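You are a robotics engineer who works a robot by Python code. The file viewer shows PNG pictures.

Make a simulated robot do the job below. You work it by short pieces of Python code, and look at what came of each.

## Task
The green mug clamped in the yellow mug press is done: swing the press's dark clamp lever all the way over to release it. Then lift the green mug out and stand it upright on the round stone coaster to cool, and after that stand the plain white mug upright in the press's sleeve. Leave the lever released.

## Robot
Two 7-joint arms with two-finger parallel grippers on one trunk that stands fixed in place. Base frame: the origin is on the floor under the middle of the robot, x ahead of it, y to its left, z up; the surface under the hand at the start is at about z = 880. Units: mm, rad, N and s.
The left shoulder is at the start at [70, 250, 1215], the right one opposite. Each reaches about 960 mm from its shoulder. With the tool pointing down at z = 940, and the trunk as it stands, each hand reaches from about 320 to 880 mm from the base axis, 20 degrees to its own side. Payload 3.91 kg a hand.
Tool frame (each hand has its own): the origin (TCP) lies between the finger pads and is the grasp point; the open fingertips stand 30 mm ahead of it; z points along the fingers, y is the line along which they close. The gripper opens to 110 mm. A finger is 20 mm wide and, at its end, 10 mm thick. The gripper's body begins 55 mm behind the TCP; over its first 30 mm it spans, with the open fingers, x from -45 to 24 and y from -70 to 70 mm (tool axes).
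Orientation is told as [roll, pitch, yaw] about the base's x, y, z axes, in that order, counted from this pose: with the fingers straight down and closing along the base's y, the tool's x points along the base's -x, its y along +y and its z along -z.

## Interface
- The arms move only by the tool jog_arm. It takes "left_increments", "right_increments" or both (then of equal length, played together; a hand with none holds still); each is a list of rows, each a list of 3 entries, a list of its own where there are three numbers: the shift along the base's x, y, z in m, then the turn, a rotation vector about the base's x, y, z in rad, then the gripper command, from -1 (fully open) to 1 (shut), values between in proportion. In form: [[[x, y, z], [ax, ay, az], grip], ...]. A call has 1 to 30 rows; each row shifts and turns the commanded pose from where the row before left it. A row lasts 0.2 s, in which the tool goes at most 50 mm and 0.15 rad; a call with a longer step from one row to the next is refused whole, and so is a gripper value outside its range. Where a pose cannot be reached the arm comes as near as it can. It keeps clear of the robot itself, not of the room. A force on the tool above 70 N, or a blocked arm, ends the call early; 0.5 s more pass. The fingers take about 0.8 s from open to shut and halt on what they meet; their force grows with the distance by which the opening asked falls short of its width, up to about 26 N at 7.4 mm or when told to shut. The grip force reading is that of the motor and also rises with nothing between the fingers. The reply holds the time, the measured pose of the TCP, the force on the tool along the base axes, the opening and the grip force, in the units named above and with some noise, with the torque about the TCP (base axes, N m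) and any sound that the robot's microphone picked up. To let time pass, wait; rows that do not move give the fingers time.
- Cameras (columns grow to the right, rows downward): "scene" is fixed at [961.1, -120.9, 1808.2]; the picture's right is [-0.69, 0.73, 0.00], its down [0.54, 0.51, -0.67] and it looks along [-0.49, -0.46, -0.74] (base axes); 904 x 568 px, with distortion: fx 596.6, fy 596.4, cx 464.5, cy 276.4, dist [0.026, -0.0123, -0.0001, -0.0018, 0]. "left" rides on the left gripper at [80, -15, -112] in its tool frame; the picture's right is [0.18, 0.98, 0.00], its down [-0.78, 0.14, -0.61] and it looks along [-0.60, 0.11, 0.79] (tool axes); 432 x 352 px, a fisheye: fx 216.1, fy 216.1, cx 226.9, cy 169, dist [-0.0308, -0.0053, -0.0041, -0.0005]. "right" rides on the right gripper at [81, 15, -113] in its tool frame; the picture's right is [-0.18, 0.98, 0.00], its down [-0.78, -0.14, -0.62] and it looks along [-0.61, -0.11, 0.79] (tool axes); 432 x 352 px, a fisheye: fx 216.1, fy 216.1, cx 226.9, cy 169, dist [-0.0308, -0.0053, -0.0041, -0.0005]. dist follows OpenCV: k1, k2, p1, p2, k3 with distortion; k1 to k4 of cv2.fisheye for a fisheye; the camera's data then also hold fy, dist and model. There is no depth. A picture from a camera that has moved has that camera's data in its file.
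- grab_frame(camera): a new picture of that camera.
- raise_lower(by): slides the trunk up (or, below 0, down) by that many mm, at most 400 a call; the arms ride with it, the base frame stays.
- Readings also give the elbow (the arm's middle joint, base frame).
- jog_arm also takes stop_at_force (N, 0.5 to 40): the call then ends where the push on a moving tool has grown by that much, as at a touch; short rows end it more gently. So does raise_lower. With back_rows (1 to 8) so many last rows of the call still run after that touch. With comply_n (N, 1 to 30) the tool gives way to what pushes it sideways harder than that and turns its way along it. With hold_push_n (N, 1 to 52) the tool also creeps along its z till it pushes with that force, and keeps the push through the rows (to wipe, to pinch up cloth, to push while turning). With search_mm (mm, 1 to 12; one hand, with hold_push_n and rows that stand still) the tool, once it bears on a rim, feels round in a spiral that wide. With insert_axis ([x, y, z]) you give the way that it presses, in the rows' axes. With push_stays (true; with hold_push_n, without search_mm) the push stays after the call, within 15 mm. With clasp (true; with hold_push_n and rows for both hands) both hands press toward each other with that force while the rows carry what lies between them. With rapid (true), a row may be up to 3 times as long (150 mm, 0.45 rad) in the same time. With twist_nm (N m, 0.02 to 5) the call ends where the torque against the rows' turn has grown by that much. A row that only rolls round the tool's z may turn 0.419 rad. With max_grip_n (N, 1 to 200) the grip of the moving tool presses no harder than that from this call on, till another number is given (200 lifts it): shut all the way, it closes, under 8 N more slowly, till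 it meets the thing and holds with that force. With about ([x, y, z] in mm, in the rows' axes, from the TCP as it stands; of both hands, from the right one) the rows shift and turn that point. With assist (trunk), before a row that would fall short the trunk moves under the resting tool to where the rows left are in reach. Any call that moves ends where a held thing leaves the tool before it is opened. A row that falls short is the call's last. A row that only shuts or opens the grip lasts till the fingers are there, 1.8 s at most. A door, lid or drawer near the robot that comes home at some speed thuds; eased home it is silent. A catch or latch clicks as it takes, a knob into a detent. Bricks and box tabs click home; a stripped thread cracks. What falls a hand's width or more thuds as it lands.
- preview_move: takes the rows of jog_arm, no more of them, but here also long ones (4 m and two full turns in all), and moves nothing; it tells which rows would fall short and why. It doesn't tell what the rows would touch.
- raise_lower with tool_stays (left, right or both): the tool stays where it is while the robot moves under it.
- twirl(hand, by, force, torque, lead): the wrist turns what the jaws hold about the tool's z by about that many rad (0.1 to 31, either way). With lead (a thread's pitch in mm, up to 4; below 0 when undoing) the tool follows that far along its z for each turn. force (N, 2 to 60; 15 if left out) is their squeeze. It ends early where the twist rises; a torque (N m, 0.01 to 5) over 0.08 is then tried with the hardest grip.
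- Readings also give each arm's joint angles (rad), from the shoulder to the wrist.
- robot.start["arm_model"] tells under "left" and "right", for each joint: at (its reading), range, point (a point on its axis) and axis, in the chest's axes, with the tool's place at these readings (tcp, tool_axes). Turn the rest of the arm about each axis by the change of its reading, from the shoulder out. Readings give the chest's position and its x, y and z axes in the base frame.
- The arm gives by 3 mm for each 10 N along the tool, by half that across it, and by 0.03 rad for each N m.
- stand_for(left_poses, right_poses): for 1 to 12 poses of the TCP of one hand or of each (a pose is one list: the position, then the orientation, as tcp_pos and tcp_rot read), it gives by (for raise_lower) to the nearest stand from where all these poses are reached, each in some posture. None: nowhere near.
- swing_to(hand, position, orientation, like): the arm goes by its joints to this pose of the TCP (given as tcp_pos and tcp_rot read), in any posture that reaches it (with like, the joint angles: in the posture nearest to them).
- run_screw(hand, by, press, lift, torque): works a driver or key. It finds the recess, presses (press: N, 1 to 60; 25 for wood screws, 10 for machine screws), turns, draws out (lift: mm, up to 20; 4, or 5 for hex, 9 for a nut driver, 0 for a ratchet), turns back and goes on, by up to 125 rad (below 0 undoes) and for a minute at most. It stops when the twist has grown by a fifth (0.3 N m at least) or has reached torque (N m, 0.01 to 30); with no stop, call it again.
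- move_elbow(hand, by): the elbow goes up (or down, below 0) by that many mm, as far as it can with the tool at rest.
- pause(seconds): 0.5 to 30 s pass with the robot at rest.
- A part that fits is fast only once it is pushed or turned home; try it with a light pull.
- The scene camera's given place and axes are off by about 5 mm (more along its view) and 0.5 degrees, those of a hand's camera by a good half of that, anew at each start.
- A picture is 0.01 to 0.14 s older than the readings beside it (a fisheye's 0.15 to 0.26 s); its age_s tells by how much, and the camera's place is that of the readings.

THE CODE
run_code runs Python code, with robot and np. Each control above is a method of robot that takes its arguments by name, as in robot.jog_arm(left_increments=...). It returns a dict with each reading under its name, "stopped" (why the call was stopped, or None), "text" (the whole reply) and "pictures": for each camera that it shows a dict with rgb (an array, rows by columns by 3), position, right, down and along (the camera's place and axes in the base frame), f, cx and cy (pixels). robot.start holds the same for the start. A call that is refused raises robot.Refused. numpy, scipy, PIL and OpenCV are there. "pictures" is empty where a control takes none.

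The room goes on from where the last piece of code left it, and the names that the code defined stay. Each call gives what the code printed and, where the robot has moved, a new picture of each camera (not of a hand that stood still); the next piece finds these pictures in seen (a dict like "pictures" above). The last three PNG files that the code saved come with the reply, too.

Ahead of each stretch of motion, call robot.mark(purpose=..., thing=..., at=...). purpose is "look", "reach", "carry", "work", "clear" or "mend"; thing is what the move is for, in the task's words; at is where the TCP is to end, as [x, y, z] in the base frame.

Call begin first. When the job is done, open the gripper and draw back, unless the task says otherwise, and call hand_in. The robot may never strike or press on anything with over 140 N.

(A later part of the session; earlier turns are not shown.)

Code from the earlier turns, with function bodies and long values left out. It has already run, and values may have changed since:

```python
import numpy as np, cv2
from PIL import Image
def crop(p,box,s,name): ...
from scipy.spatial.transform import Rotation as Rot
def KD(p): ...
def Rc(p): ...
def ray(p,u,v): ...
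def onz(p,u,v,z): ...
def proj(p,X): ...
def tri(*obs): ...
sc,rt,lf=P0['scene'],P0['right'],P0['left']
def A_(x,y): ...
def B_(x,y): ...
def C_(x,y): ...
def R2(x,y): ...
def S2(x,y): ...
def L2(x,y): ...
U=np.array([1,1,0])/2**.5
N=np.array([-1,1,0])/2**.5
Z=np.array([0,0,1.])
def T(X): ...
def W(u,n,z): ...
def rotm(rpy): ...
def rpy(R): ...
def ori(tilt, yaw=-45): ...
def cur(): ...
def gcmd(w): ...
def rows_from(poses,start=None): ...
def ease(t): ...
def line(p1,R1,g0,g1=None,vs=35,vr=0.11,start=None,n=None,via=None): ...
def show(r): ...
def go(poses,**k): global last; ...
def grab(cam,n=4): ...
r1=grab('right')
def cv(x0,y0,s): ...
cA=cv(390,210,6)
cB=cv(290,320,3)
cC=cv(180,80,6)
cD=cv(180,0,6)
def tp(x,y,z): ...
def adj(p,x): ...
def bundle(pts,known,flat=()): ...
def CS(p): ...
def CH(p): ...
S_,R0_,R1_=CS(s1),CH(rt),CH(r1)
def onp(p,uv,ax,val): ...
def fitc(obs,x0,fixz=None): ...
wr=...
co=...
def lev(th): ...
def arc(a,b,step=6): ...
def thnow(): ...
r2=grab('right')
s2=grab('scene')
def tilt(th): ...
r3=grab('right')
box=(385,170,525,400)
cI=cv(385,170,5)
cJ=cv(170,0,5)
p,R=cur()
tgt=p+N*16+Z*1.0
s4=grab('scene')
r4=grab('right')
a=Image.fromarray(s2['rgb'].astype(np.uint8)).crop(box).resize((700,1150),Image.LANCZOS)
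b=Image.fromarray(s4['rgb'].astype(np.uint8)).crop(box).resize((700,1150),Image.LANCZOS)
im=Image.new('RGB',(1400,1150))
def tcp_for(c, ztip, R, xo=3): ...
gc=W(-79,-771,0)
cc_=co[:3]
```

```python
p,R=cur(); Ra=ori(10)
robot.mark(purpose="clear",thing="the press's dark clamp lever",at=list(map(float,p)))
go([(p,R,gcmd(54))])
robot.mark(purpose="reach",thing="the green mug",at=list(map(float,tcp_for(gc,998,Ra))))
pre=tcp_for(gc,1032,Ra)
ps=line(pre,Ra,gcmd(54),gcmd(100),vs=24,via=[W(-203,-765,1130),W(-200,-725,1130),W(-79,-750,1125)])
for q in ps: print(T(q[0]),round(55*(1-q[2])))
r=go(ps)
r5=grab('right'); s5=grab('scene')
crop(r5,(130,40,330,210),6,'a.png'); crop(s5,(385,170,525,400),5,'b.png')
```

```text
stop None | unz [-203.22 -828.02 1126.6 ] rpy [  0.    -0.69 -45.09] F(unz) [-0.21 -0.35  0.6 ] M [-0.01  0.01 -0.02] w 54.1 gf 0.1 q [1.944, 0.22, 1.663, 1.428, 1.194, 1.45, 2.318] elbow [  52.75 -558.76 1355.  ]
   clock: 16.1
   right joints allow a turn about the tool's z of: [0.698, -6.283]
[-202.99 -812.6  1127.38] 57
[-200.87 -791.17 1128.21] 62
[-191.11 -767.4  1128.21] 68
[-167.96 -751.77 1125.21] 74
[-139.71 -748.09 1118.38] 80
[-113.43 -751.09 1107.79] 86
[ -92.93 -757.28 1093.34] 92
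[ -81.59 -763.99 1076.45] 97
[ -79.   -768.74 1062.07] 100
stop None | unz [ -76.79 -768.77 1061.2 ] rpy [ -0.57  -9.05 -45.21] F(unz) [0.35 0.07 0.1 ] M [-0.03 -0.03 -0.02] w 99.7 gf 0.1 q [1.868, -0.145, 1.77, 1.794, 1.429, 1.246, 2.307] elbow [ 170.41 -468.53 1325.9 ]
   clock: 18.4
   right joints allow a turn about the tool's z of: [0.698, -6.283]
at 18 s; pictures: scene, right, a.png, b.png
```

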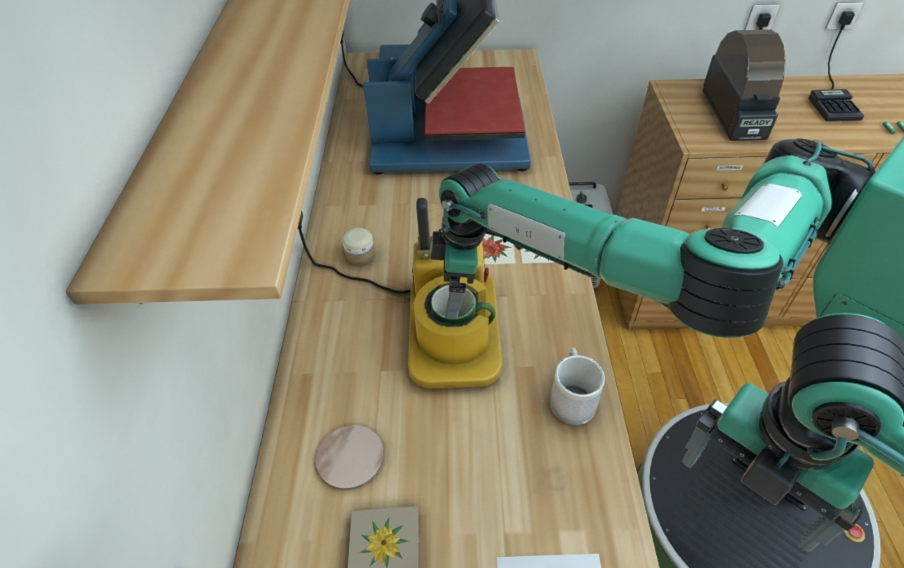

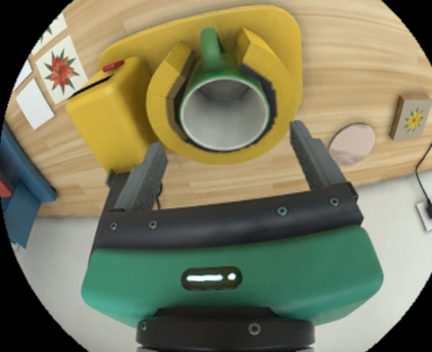

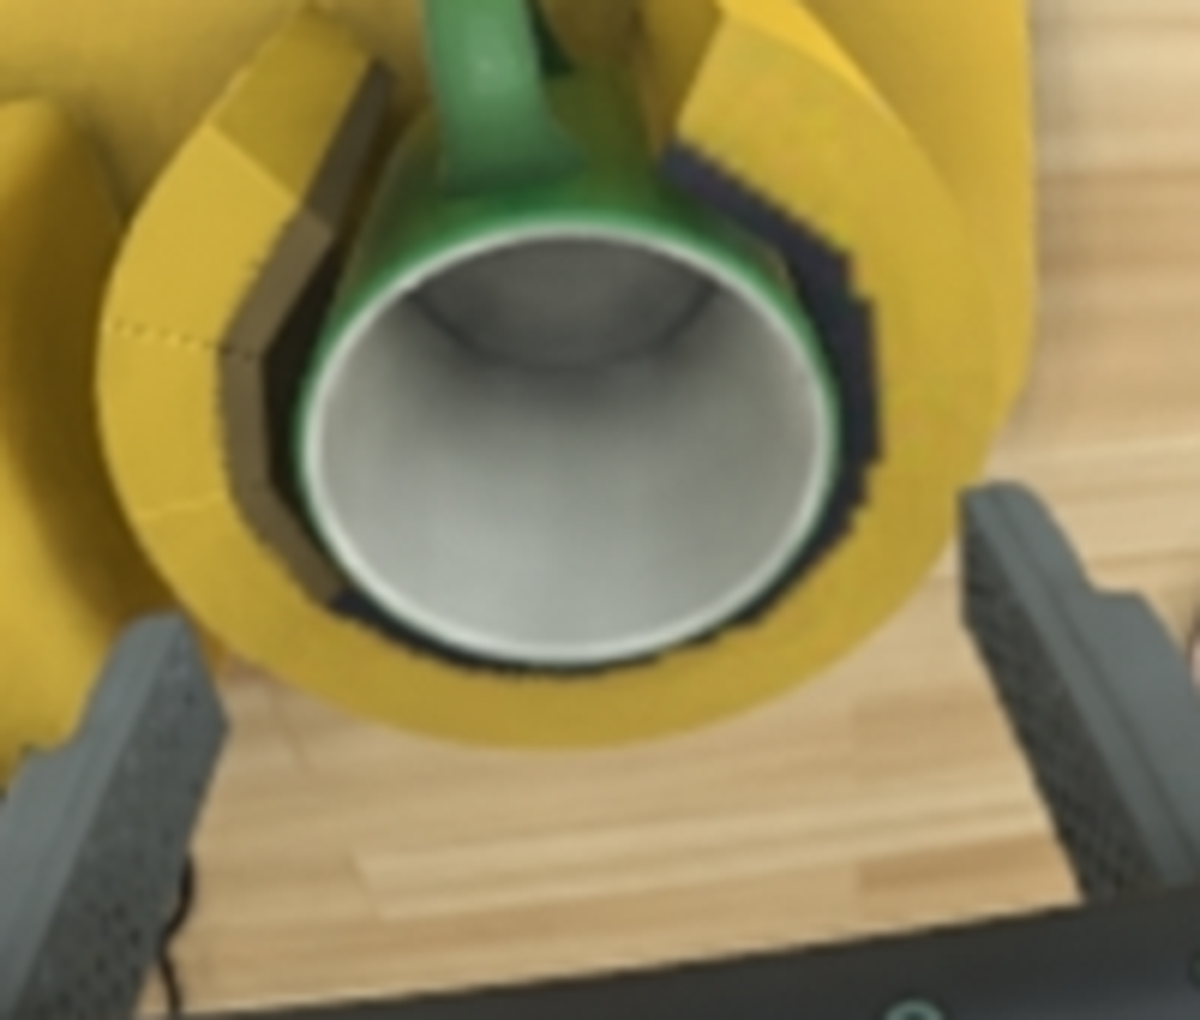

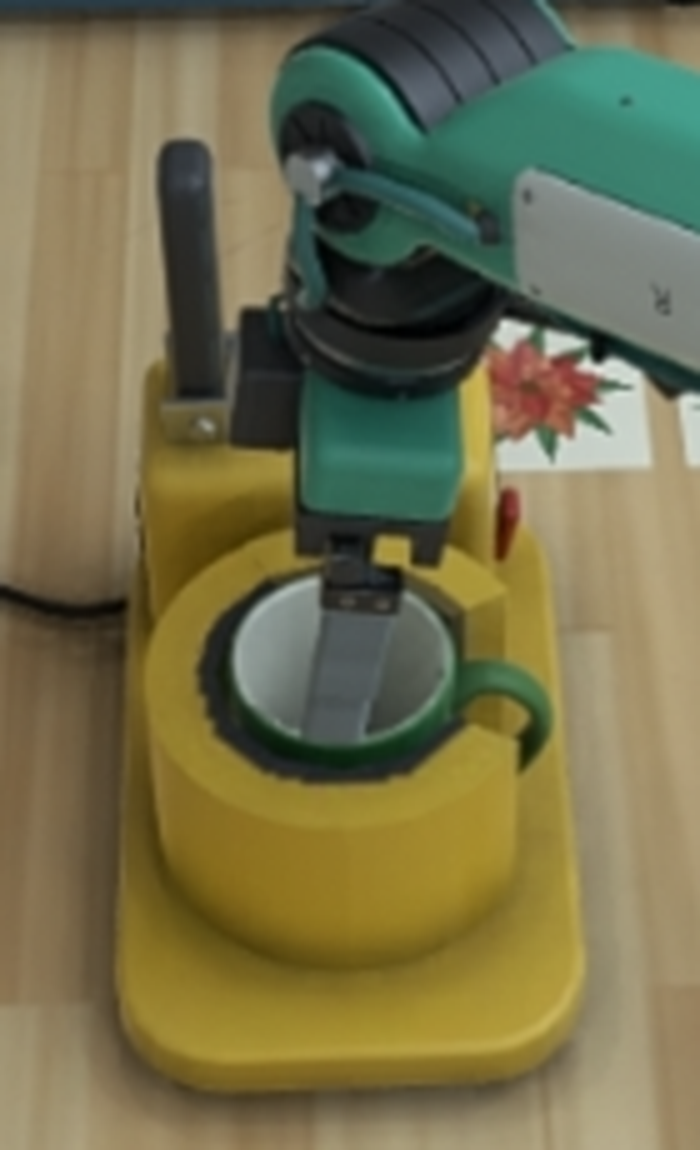

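```python
cK=cv(130,40,6); R5_=CH(r5); R2_=CH(r2)
o5=[cK(*a) for a in [(312,450),(570,228),(826,440),(570,654),(385,298),(755,292),(385,596),(752,592)]]
o2=[cJ(*a) for a in [(655,360),(790,209),(934,350),(800,511)]]
os_=[cI(*a) for a in [(235,657),(345,573),(453,657),(345,739)]]
o1=[cD(*a) for a in [(715,645),(820,698),(1019,565),(930,517)]]
print('ridge'); 
fitc([(R5_,o5),(R2_,o2),(S_,os_),(R1_,o1)],[486,-600,1005,39])
fitc([(R5_,o5),(S_,os_)],[486,-600,1005,39])
fitc([(R5_,o5),(R2_,o2)],[486,-600,1005,39])
fitc([(R5_,o5),(R1_,o1)],[486,-600,1005,39])
print('outer');fitc([(R5_,[cK(*a) for a in [(299,450),(838,440),(570,666)]])],[486,-600,1005,41],fixz=1005)
X,e=tri((R5_,*cK(724,14)),(R2_,*cJ(883,122)),(S_,*cI(521,742)),(R1_,*cD(1050,407))); print('slotB',T(X),e)
X,e=tri((R5_,*cK(678,138)),(R2_,*cJ(857,185)),(S_,*cA(533,628)),(R1_,*cD(985,458))); print('slotBi',T(X),e)
print('sleeve');fitc([(R5_,[cK(*a) for a in [(97,390),(570,749),(150,570),(300,690),(830,675),(950,540)]]),(S_,[cI(*a) for a in [(145,680),(340,830),(340,524),(200,790),(470,792)]]),(R2_,[cJ(*a) for a in [(1001,340),(745,609),(930,520),(600,562)]])],[486,-600,995,68])
for uv in [(268,440),(262,358),(333,235),(285,520),(660,170),(790,265),(838,400)]: print('inner',T(onp(R5_,cK(*uv),Z,995.5)))
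print('handle',T(onp(R5_,cK(495,110),Z,996)),T(onp(R5_,cK(478,10),Z,990)))
p,R=cur()
for uv,y in [((182,616),-49.9),((962,492),49.9)]: print('tip',proj(R5_,p+R@np.array([10,y,30]))[0]-cK(*uv))
```

```text
ridge
circle unz [ -78.02 -770.57 1006.1 ] r 37.2 rms 0.65
circle unz [ -77.89 -769.49 1007.35] r 36.8 rms 0.5
circle unz [ -77.96 -771.8  1004.06] r 37.5 rms 0.45
circle unz [ -77.83 -770.04 1006.26] r 36.9 rms 0.27
outer
circle unz [ -78.23 -771.27 1005.  ] r 39.0 rms 0.0
slotB [ -47.08 -710.6   995.43] [0.1, 1.4, 1.2, 0.3]
slotBi [ -56.19 -727.93  994.99] [0.9, 1.1, 1.1, 0.8]
sleeve
circle unz [ -81.73 -771.29  994.66] r 69.7 rms 0.53
inner [-123.02 -762.63  995.5 ]
inner [-119.35 -748.63  995.5 ]
inner [-103.64 -732.11  995.5 ]
inner [-125.23 -777.76  995.5 ]
inner [ -58.45 -731.71  995.5 ]
inner [ -42.64 -748.88  995.5 ]
inner [ -37.48 -772.47  995.5 ]
handle [ -78.06 -718.85  996.  ] [ -77.83 -705.81  990.  ]
tip [ 2.89 -3.91]
tip [-0.19 -3.53]
at 18 s; pictures: none, as the robot has not moved
```

```python
pS=np.array(robot.start['right_tcp_pos']);RS=rotm(robot.start['right_tcp_rot'])
Rtc=RS.T@Rc(rt); ptc=RS.T@(rt['position']-pS); print(ptc)
def tcp_from(p):
    R=Rc(p)@Rtc.T; u_,_,v_=np.linalg.svd(R); R=u_@v_; return np.array(p['position'])-R@ptc,R
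for nm,q in (('r1',r1),('r2',r2),('r3',r3),('r4',r4),('r5',r5),('seen',seen['right'])):
    p,R=tcp_from(q); print(nm,T(p),np.degrees(rpy(R)))
print(robot.grab_frame(camera='right').keys())
p,R=tcp_from(r5)
for uv,y in [((182,616),-49.9),((962,492),49.9)]: print('tip',proj(R5_,p+R@np.array([10,y,30]))[0]-cK(*uv))
```

```text
[  80.64   15.11 -111.94]
r1 [-207.06 -665.63 1107.17] [  0.12 -35.06 -44.94]
r2 [-202.64 -793.87 1122.51] [ -0.1    0.05 -44.97]
r3 [-202.47 -843.49 1126.35] [ -0.05   0.73 -44.8 ]
r4 [-203.84 -828.02 1124.73] [  0.    -0.27 -44.95]
r5 [ -78.04 -768.34 1063.91] [ -0.45  -8.91 -45.11]
seen [ -78.04 -768.34 1063.91] [ -0.45  -8.91 -45.11]
dict_keys(['stopped', 'text', 'taken', 'pictures'])
tip [ 0.71 -1.91]
tip [-0.79 -1.9 ]
at 18 s; pictures: none, as the robot has not moved
```

```python
gc=W(-78,-770.7,0)
tgt=tcp_for(gc,996.8,Ra); print(T(tgt))
r=go(line(tgt,Ra,gcmd(100),gcmd(92),n=7),stop_at_force=4)
r6=grab('right'); s6=grab('scene')
crop(r6,(130,60,330,230),6,'a.png'); crop(s6,(405,260,505,360),9,'b.png')
p,R=tcp_from(r6); print(T(p))
```

```text
[ -78.   -768.44 1026.87]
stop stopped in row 7 (right hand): the force on the tool changed by as much as was asked; the commanded pose now lies on the row's line, as far along as the tool got | unz [ -81.81 -771.52 1027.6 ] rpy [  0.17  -9.68 -44.92] F(unz) [-0.85 -0.57  2.  ] M [-0.05  0.12  0.08] w 91.5 gf 0.2 q [1.834, -0.122, 1.826, 1.803, 1.499, 1.194, 2.264] elbow [ 167.3  -476.59 1309.9 ]
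   clock: 20.6
   right joints allow a turn about the tool's z of: [0.698, -6.109]
   stopped in row 7 (right hand): the force on the tool changed by as much as was asked; the commanded pose now lies on the row's line, as far along as the tool got
[ -81.2  -771.11 1028.82]
at 21 s; pictures: scene, right, a.png, b.png
```

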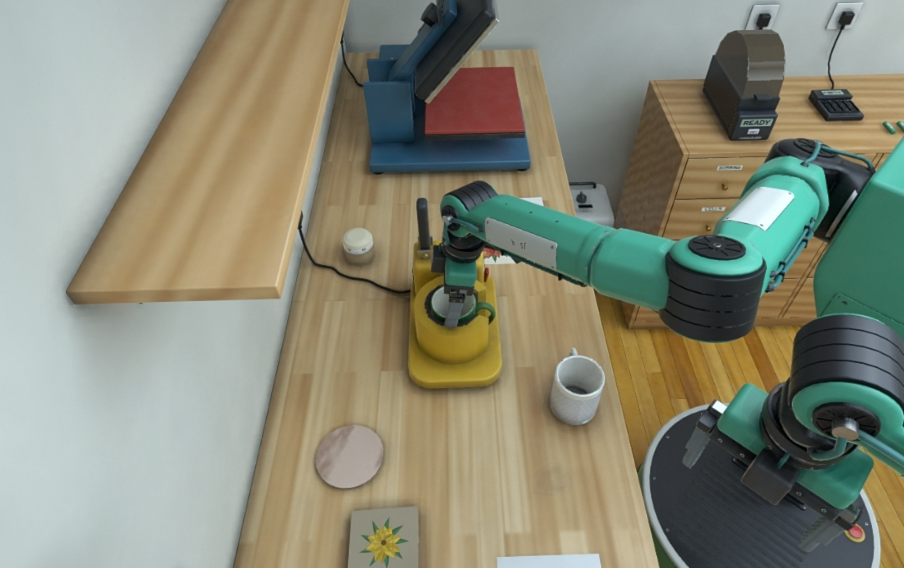

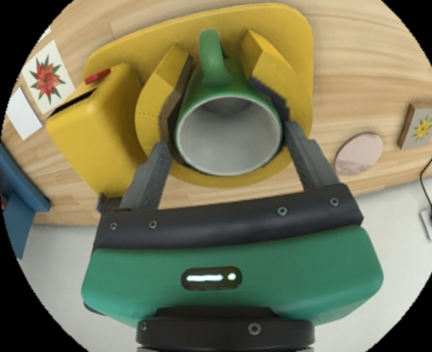

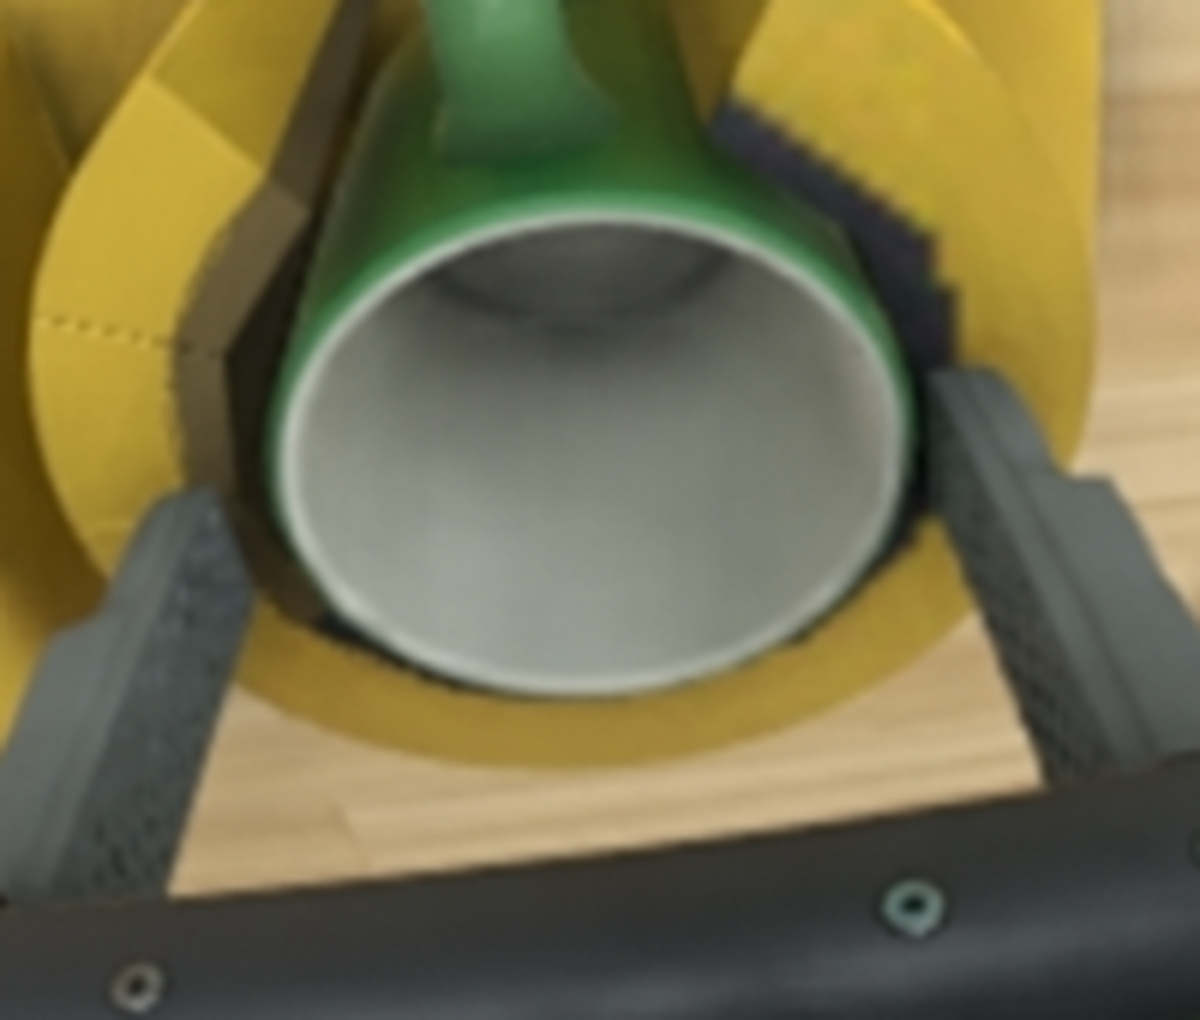

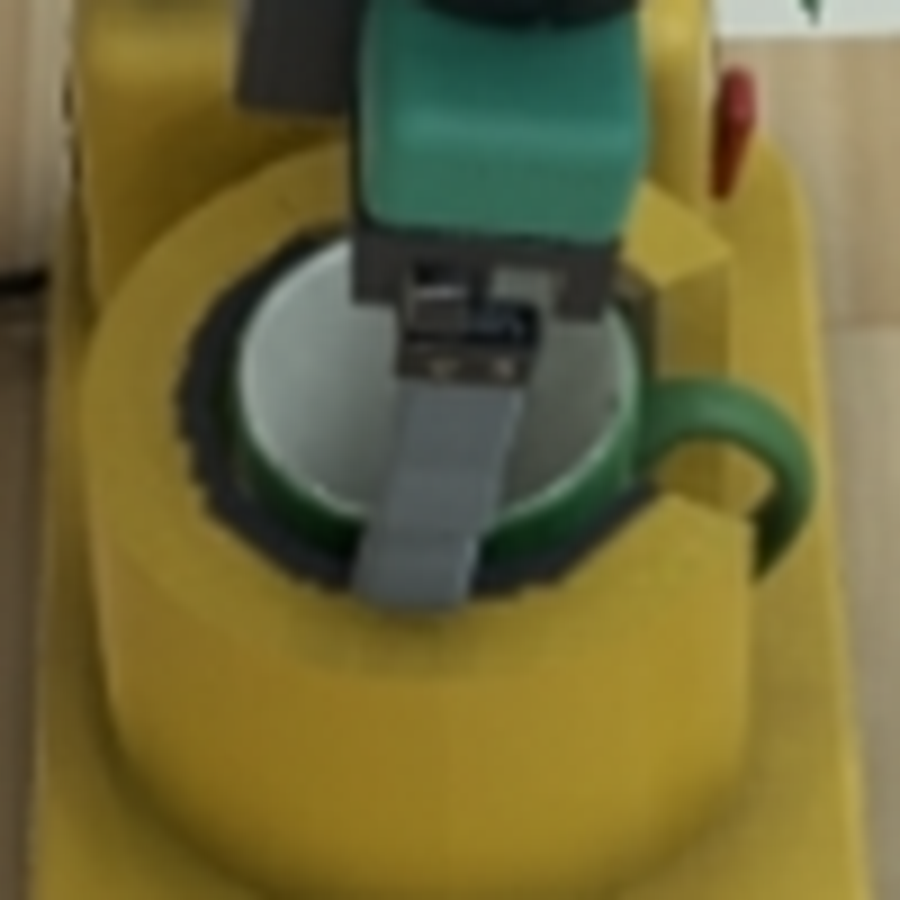

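```python
p,R=cur(); tgt=p+U*1.2+N*3.5+Z*1.1
r=go([(tgt,Ra,gcmd(91)),(tgt,Ra,1.0)])
r7=grab('right'); s7=grab('scene')
crop(r7,(130,60,330,230),6,'a.png'); crop(s7,(405,260,505,360),9,'b.png')
p,R=tcp_from(r7); print(T(p))
```

```text
stop None | unz [ -78.91 -767.35 1028.8 ] rpy [ -0.06  -9.85 -44.86] F(unz) [ 0.49 -0.64  0.  ] M [-0.03  0.01  0.02] w 77.4 gf 25.7 q [1.836, -0.136, 1.824, 1.819, 1.504, 1.189, 2.258] elbow [ 170.48 -472.56 1312.7 ]
   clock: 22.4
   right joints allow a turn about the tool's z of: [0.698, -6.109]
[ -78.61 -768.06 1029.13]
at 22 s; pictures: scene, right, a.png, b.png
```

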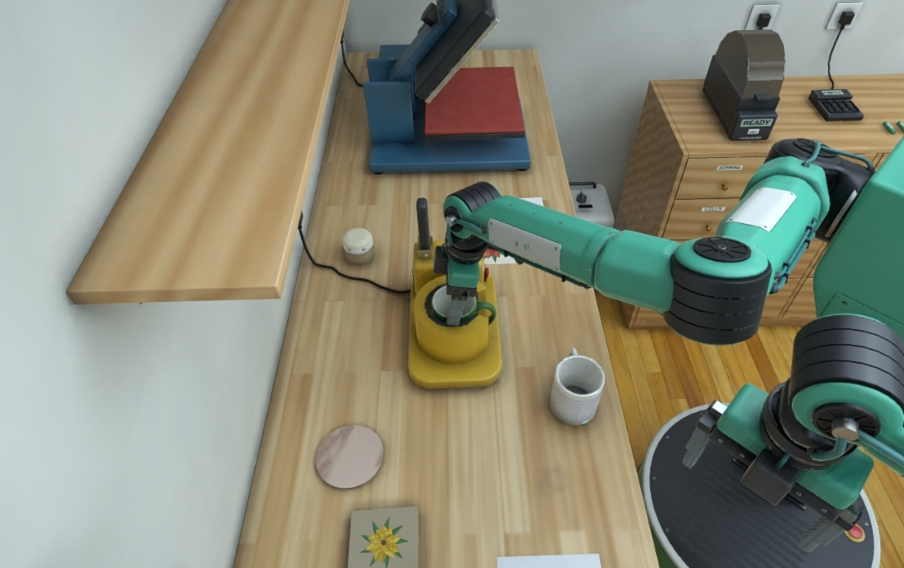

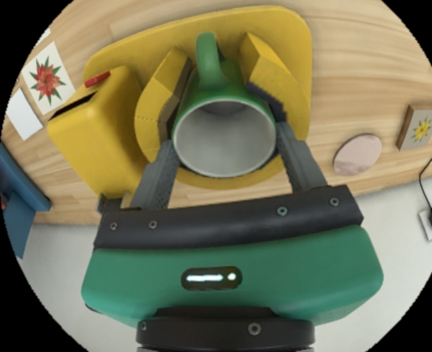

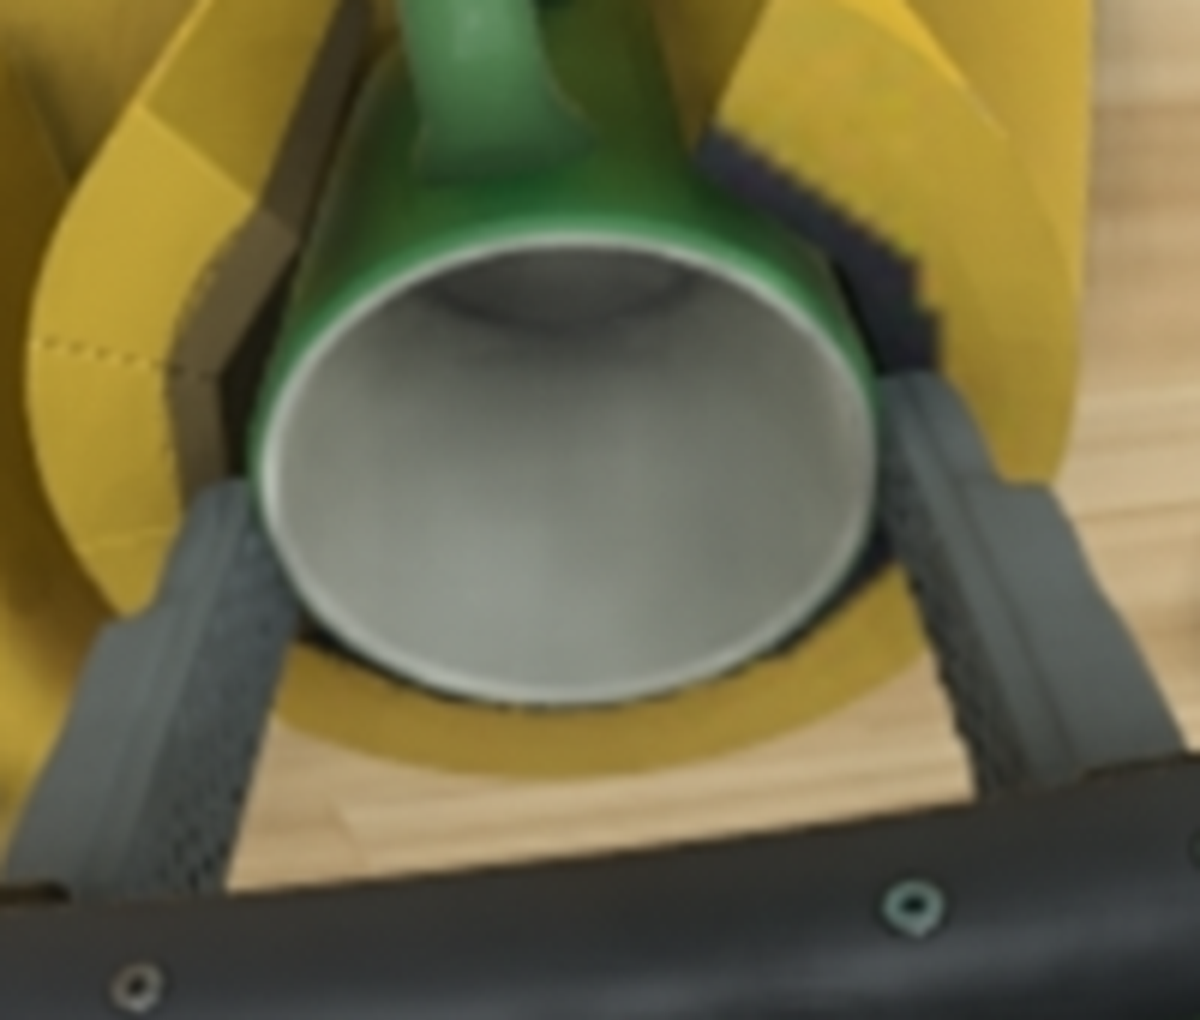

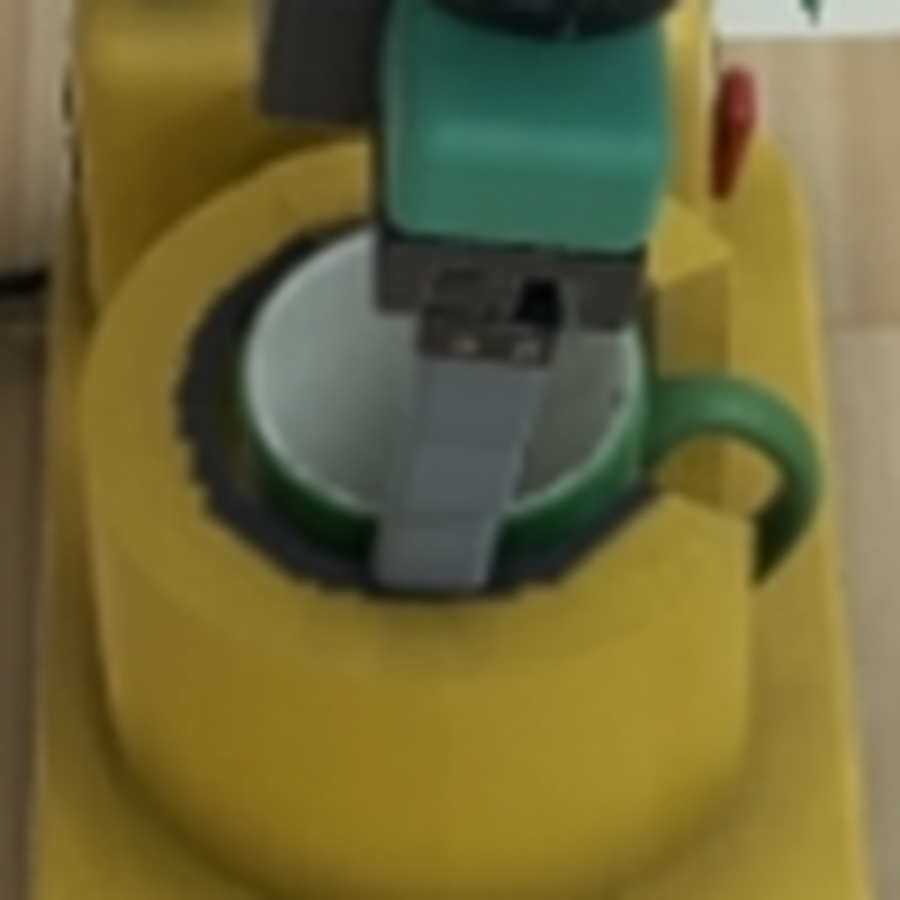

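```python
p,R=cur(); pg=p.copy(); tgt=p+Z*104-U*2
robot.mark(purpose="carry",thing="the green mug",at=list(map(float,tcp_for(cc_,973,ori(10,-20)))))
r=go(line(tgt,Ra,1.0,n=12,via=[p+Z*20-U*2]),stop_at_force=10)
r8=grab('right'); s8=grab('scene')
crop(r8,(130,30,330,200),6,'a.png'); crop(s8,(395,220,515,360),8,'b.png')
p,R=tcp_from(r8); print(T(p))
```

```text
stop None | unz [ -82.31 -765.8  1133.  ] rpy [  0.   -10.26 -44.86] F(unz) [-0.14  0.57 -3.  ] M [0.01 0.02 0.02] w 77.4 gf 25.2 q [1.963, -0.159, 1.688, 1.787, 1.337, 1.318, 2.318] elbow [ 165.18 -455.8  1364.1 ]
   clock: 27.1
   right joints allow a turn about the tool's z of: [0.698, -6.283]
[ -83.79 -764.94 1135.04]
at 27 s; pictures: scene, right, a.png, b.png
```

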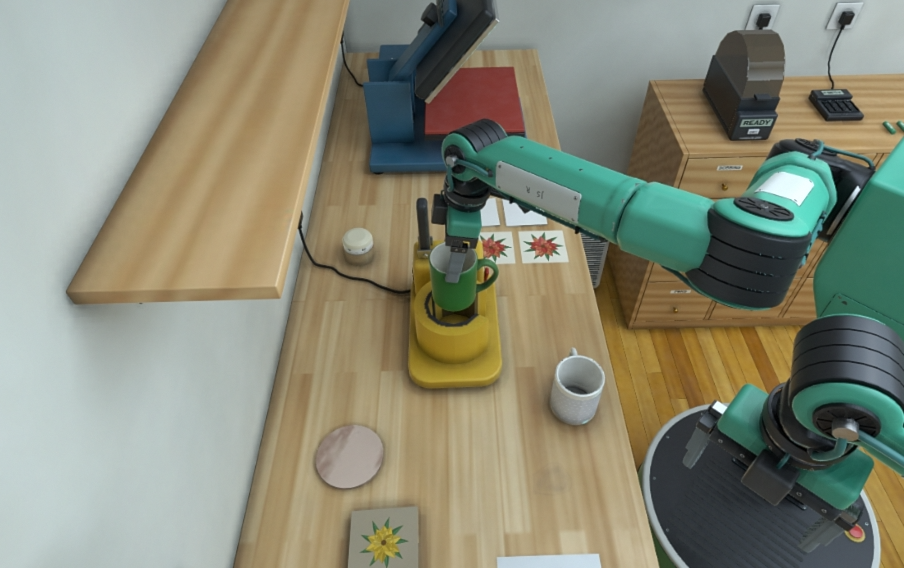

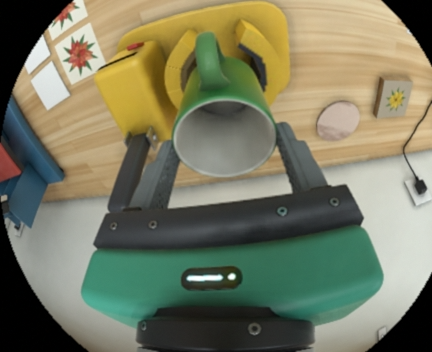

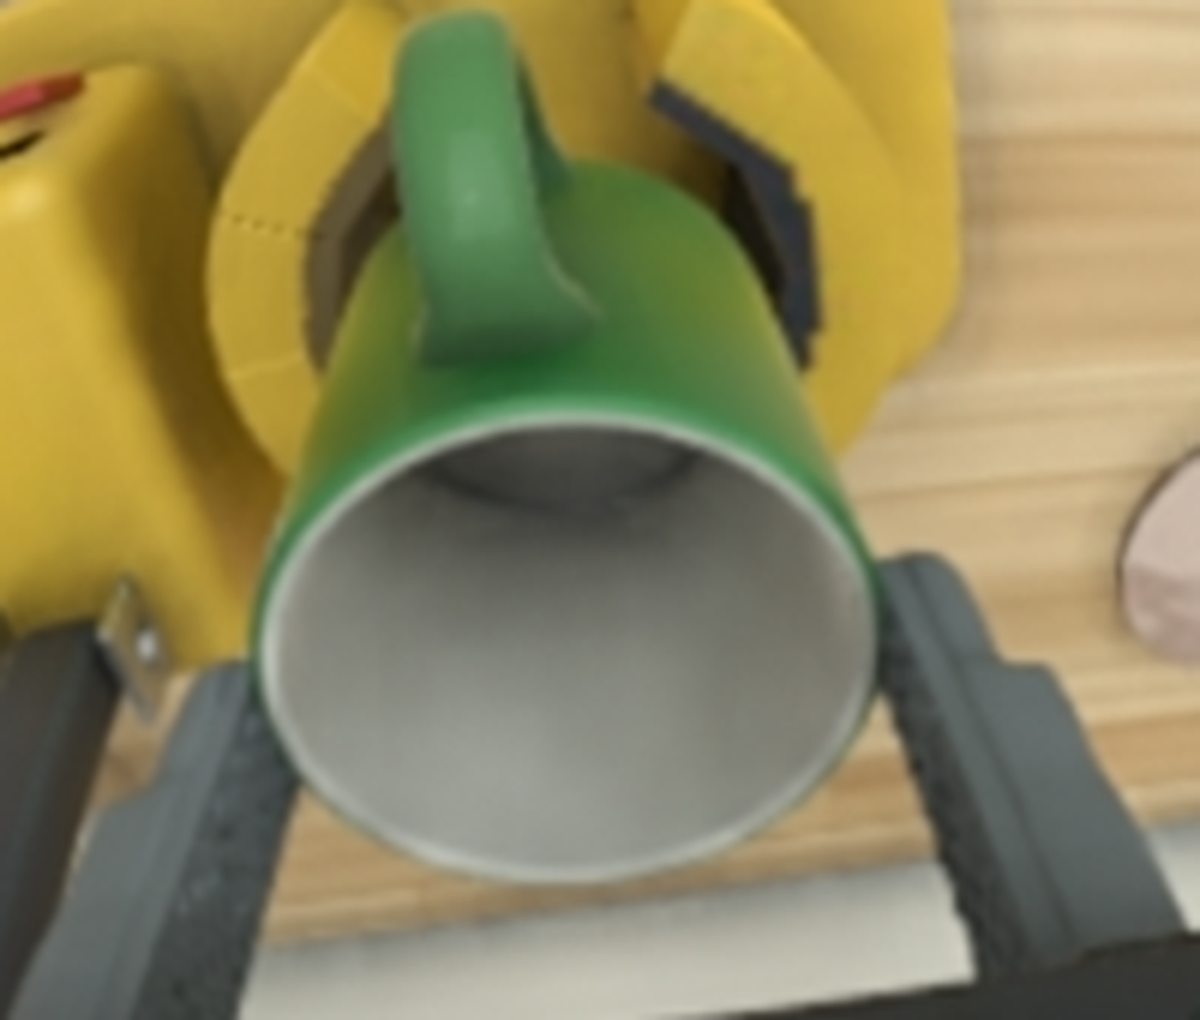

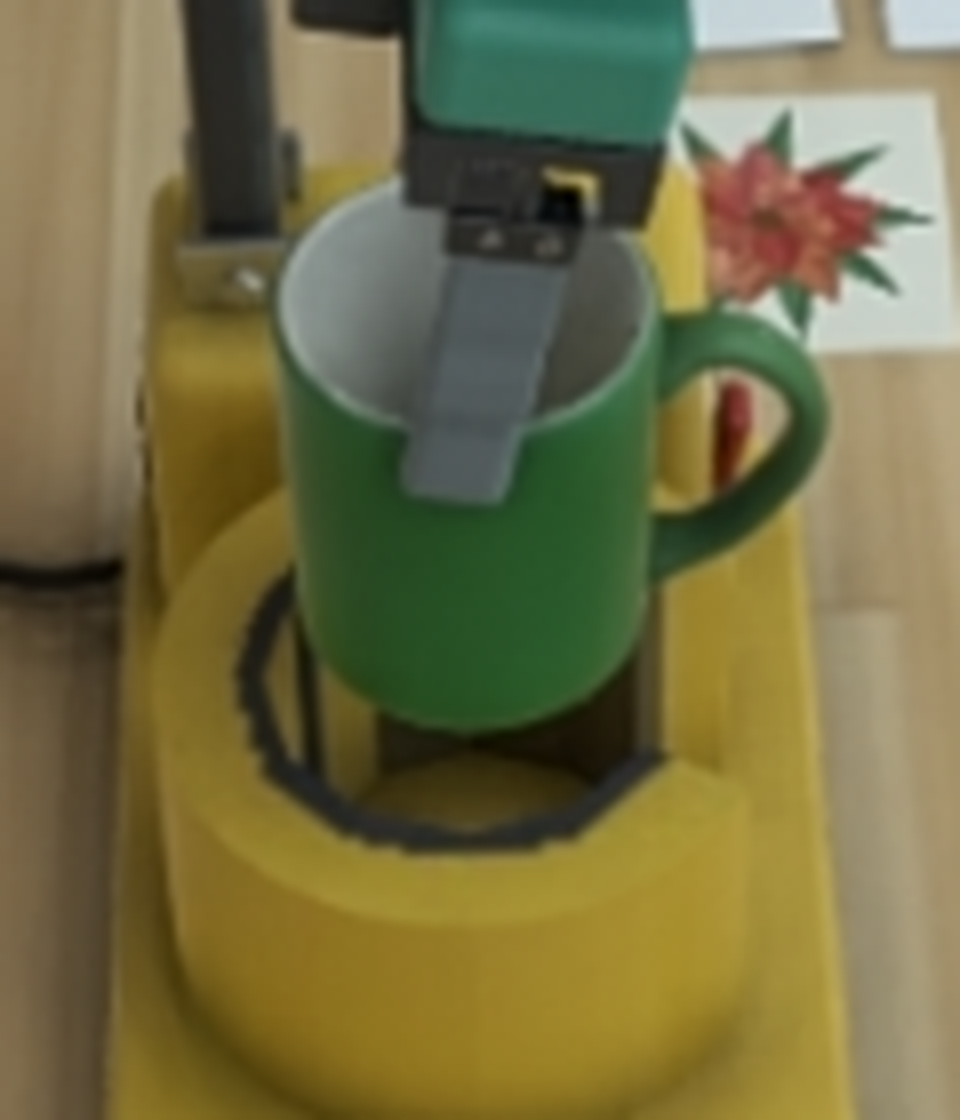

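```python
cL=cv(395,220,8); cM=cv(130,30,6); R8_=CH(r8)
x=fitc([(R8_,[cM(*a) for a in [(270,650),(570,418),(870,640),(570,876),(360,490),(790,495)]]),(S_,[cL(*a) for a in [(280,300),(651,300),(330,388),(600,392)]])],[484,-600,1110,37])
print('bottom',T(onp(S_,cL(465,733),U,T(x[:3])[0]+38)))
def blobedge(p,seed,r=45):
    im=p['rgb']; u,v=map(int,seed); x0,y0=max(0,u-r),max(0,v-r); sub=im[y0:v+r,x0:u+r]
    big=cv2.resize(sub.astype(np.float32),None,fx=4,fy=4,interpolation=cv2.INTER_CUBIC)
    k=big[...,2]/(big[...,1]+1); k0=k[(v-y0)*4,(u-x0)*4]; kb=np.median(k)
    m=(k>(k0+kb)/2).astype(np.uint8); n,l=cv2.connectedComponents(m); m=(l==l[(v-y0)*4,(u-x0)*4]).astype(np.uint8)
    c=max(cv2.findContours(m,cv2.RETR_EXTERNAL,cv2.CHAIN_APPROX_NONE)[0],key=len)[:,0]
    return [(x0+(a+.5)/4-.5,y0+(b+.5)/4-.5) for a,b in c[::len(c)//16]]
obs=[]
for q in (R2_,CH(r4),R5_,CH(r7),R8_):
    e=blobedge(q,proj(q,co[:3])[0],35); obs.append((q,e)); fitc([(q,e)],co,fixz=888)
so=(S_,[cB(*a) for a in [(77,420),(190,315),(281,400),(165,503),(110,345),(250,470),(258,340),(100,482)]])
co2=fitc(obs+[so,so,so],co)
```

```text
circle unz [ -84.13 -768.33 1110.99] r 37.2 rms 0.29
bottom [ -46.13 -771.37 1018.4 ]
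circle unz [ 140.98 -944.24  888.  ] r 53.1 rms 0.16
circle unz [ 139.24 -942.03  888.  ] r 53.0 rms 0.23
circle unz [ 128.88 -962.13  888.  ] r 68.1 rms 4.31
circle unz [ 142.56 -944.43  888.  ] r 53.6 rms 0.2
circle unz [ 140.97 -943.88  888.  ] r 53.4 rms 0.18
circle unz [ 139.61 -948.57  886.59] r 56.8 rms 3.58
at 27 s; pictures: none, as the robot has not moved
```

```python
Rb=ori(10,-20); cc_=W(142,-945,0)
off=Rot.from_euler('z',25,degrees=True).apply(N*3.2)
place=cc_+off+Z*1004.5; above=place+Z*14
ps=line(above,Rb,1.0,vs=28,via=[W(40,-850,1145),place+Z*140])
for q in ps: 
    a=T(q[0]); print(a,'dist to sleeve axis',round(np.hypot(a[0]+81.5,a[1]-3+771)),'bottom',round(a[2]-116.5))
t=robot.preview_move(right_increments=rows_from(ps+[(place-Z*4,Rb,1)]))['text']; print(t)
if 'fall short' not in t:
    r=go(ps)
    r9=grab('right'); s9=grab('scene')
    crop(s9,(290,370,410,500),8,'b.png')
```

```text
[ -68.85 -775.15 1134.27] dist to sleeve axis 15 bottom 1018
[ -51.19 -787.7  1135.75] dist to sleeve axis 36 bottom 1019
[ -30.19 -803.   1137.11] dist to sleeve axis 62 bottom 1021
[  -6.69 -820.61 1137.89] dist to sleeve axis 91 bottom 1021
[  18.48 -839.99 1137.44] dist to sleeve axis 123 bottom 1021
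[  44.42 -860.54 1134.91] dist to sleeve axis 156 bottom 1018
[  70.14 -881.48 1129.13] dist to sleeve axis 189 bottom 1013
[  94.27 -901.64 1118.62] dist to sleeve axis 221 bottom 1002
[ 114.76 -919.2  1102.02] dist to sleeve axis 248 bottom 986
[ 129.2  -931.84 1079.96] dist to sleeve axis 267 bottom 963
[ 136.99 -938.79 1056.21] dist to sleeve axis 277 bottom 940
[ 140.03 -941.54 1034.91] dist to sleeve axis 281 bottom 918
[ 140.65 -942.1  1018.5 ] dist to sleeve axis 282 bottom 902
every row is in reach
stop None | unz [ 140.86 -942.57 1020.2 ] rpy [  0.11  -9.74 -20.  ] F(unz) [ 0.28  0.57 -3.2 ] M [-0.02 -0.01  0.01] w 77.4 gf 26.6 q [1.665, 0.066, 1.806, 0.789, 1.419, 1.312, 2.648] elbow [ 119.22 -540.65 1246.5 ]
   clock: 30.2
   right joints allow a turn about the tool's z of: [0.349, -5.76]
at 30 s; pictures: scene, right, b.png
```

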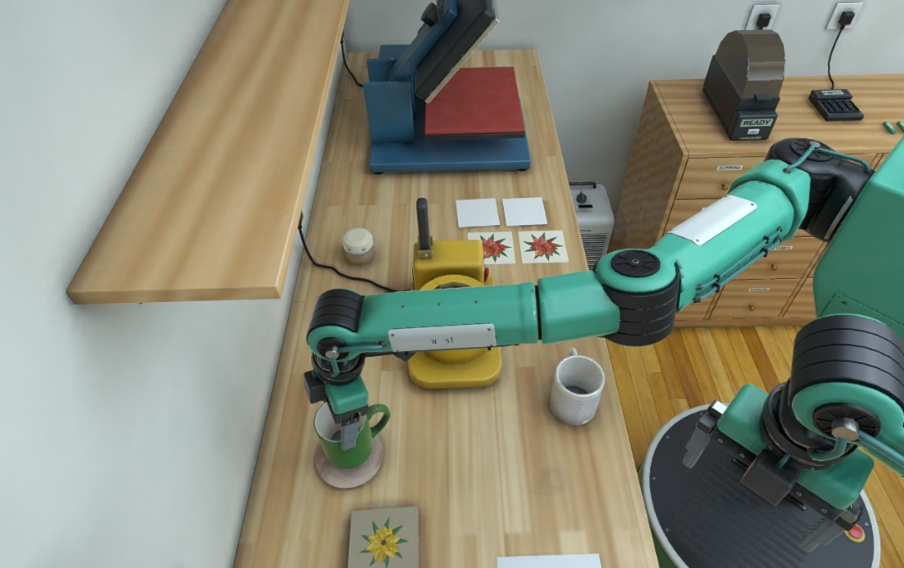

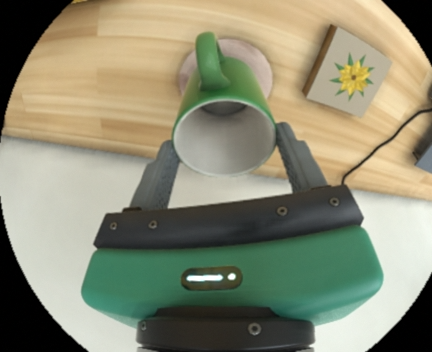

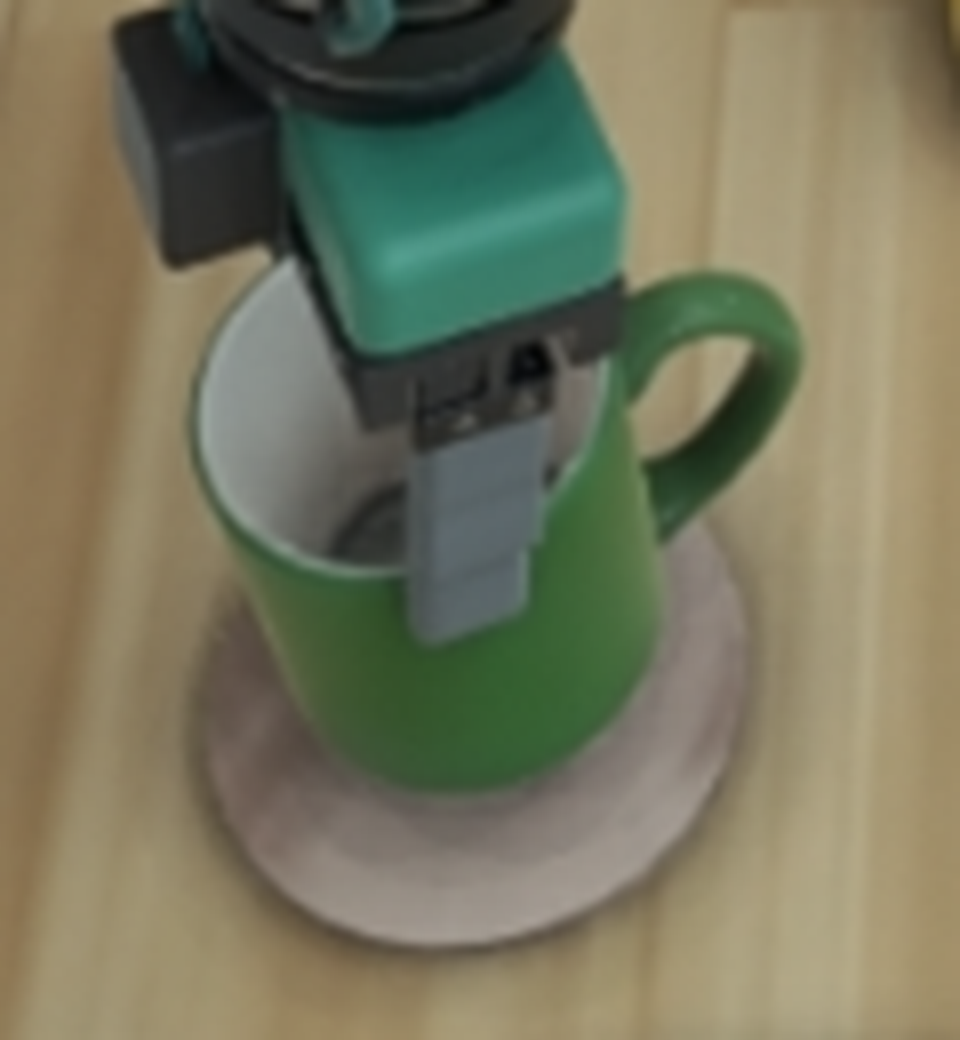

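```python
r=go(line(place-Z*5,Rb,1.0,n=7),stop_at_force=3)
s9=grab('scene'); crop(s9,(290,370,410,500),8,'b.png')
# white mug: handle direction
crop(s9,(540,335,620,435),10,'a.png')
hs=np.array([(574.5,349)])
for z in (950,958,965): print(z,T(onz(S_,574.3,350,z)),T(onz(R0_,*cC(915,255),z)))
X,e=tri((S_,574.3,351),(R0_,*cC(925,262))); print(T(X),e)
```

```text
stop stopped in row 6 (right hand): the force on the tool changed by as much as was asked; the commanded pose now lies on the row's line, as far along as the tool got | unz [ 142.62 -943.07 1004.8 ] rpy [  0.11 -10.2  -20.05] F(unz) [ 0.21 -0.78 -2.7 ] M [-0.06  0.03  0.03] w 77.4 gf 25.8 q [1.635, 0.066, 1.819, 0.785, 1.431, 1.279, 2.646] elbow [ 121.62 -539.81 1238.4 ]
   clock: 31.9
   right joints allow a turn about the tool's z of: [0.349, -5.76]
   stopped in row 6 (right hand): the force on the tool changed by as much as was asked; the commanded pose now lies on the row's line, as far along as the tool got
950 [  -7.   -561.54  950.  ] [   4.4  -565.65  950.  ]
958 [  -1.37 -563.45  958.  ] [  -1.56 -565.32  958.  ]
965 [   3.56 -565.11  965.  ] [  -6.77 -565.03  965.  ]
[   2.97 -564.34  961.17] [0.2, 0.2]
at 32 s; pictures: scene, right, b.png, a.png
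```

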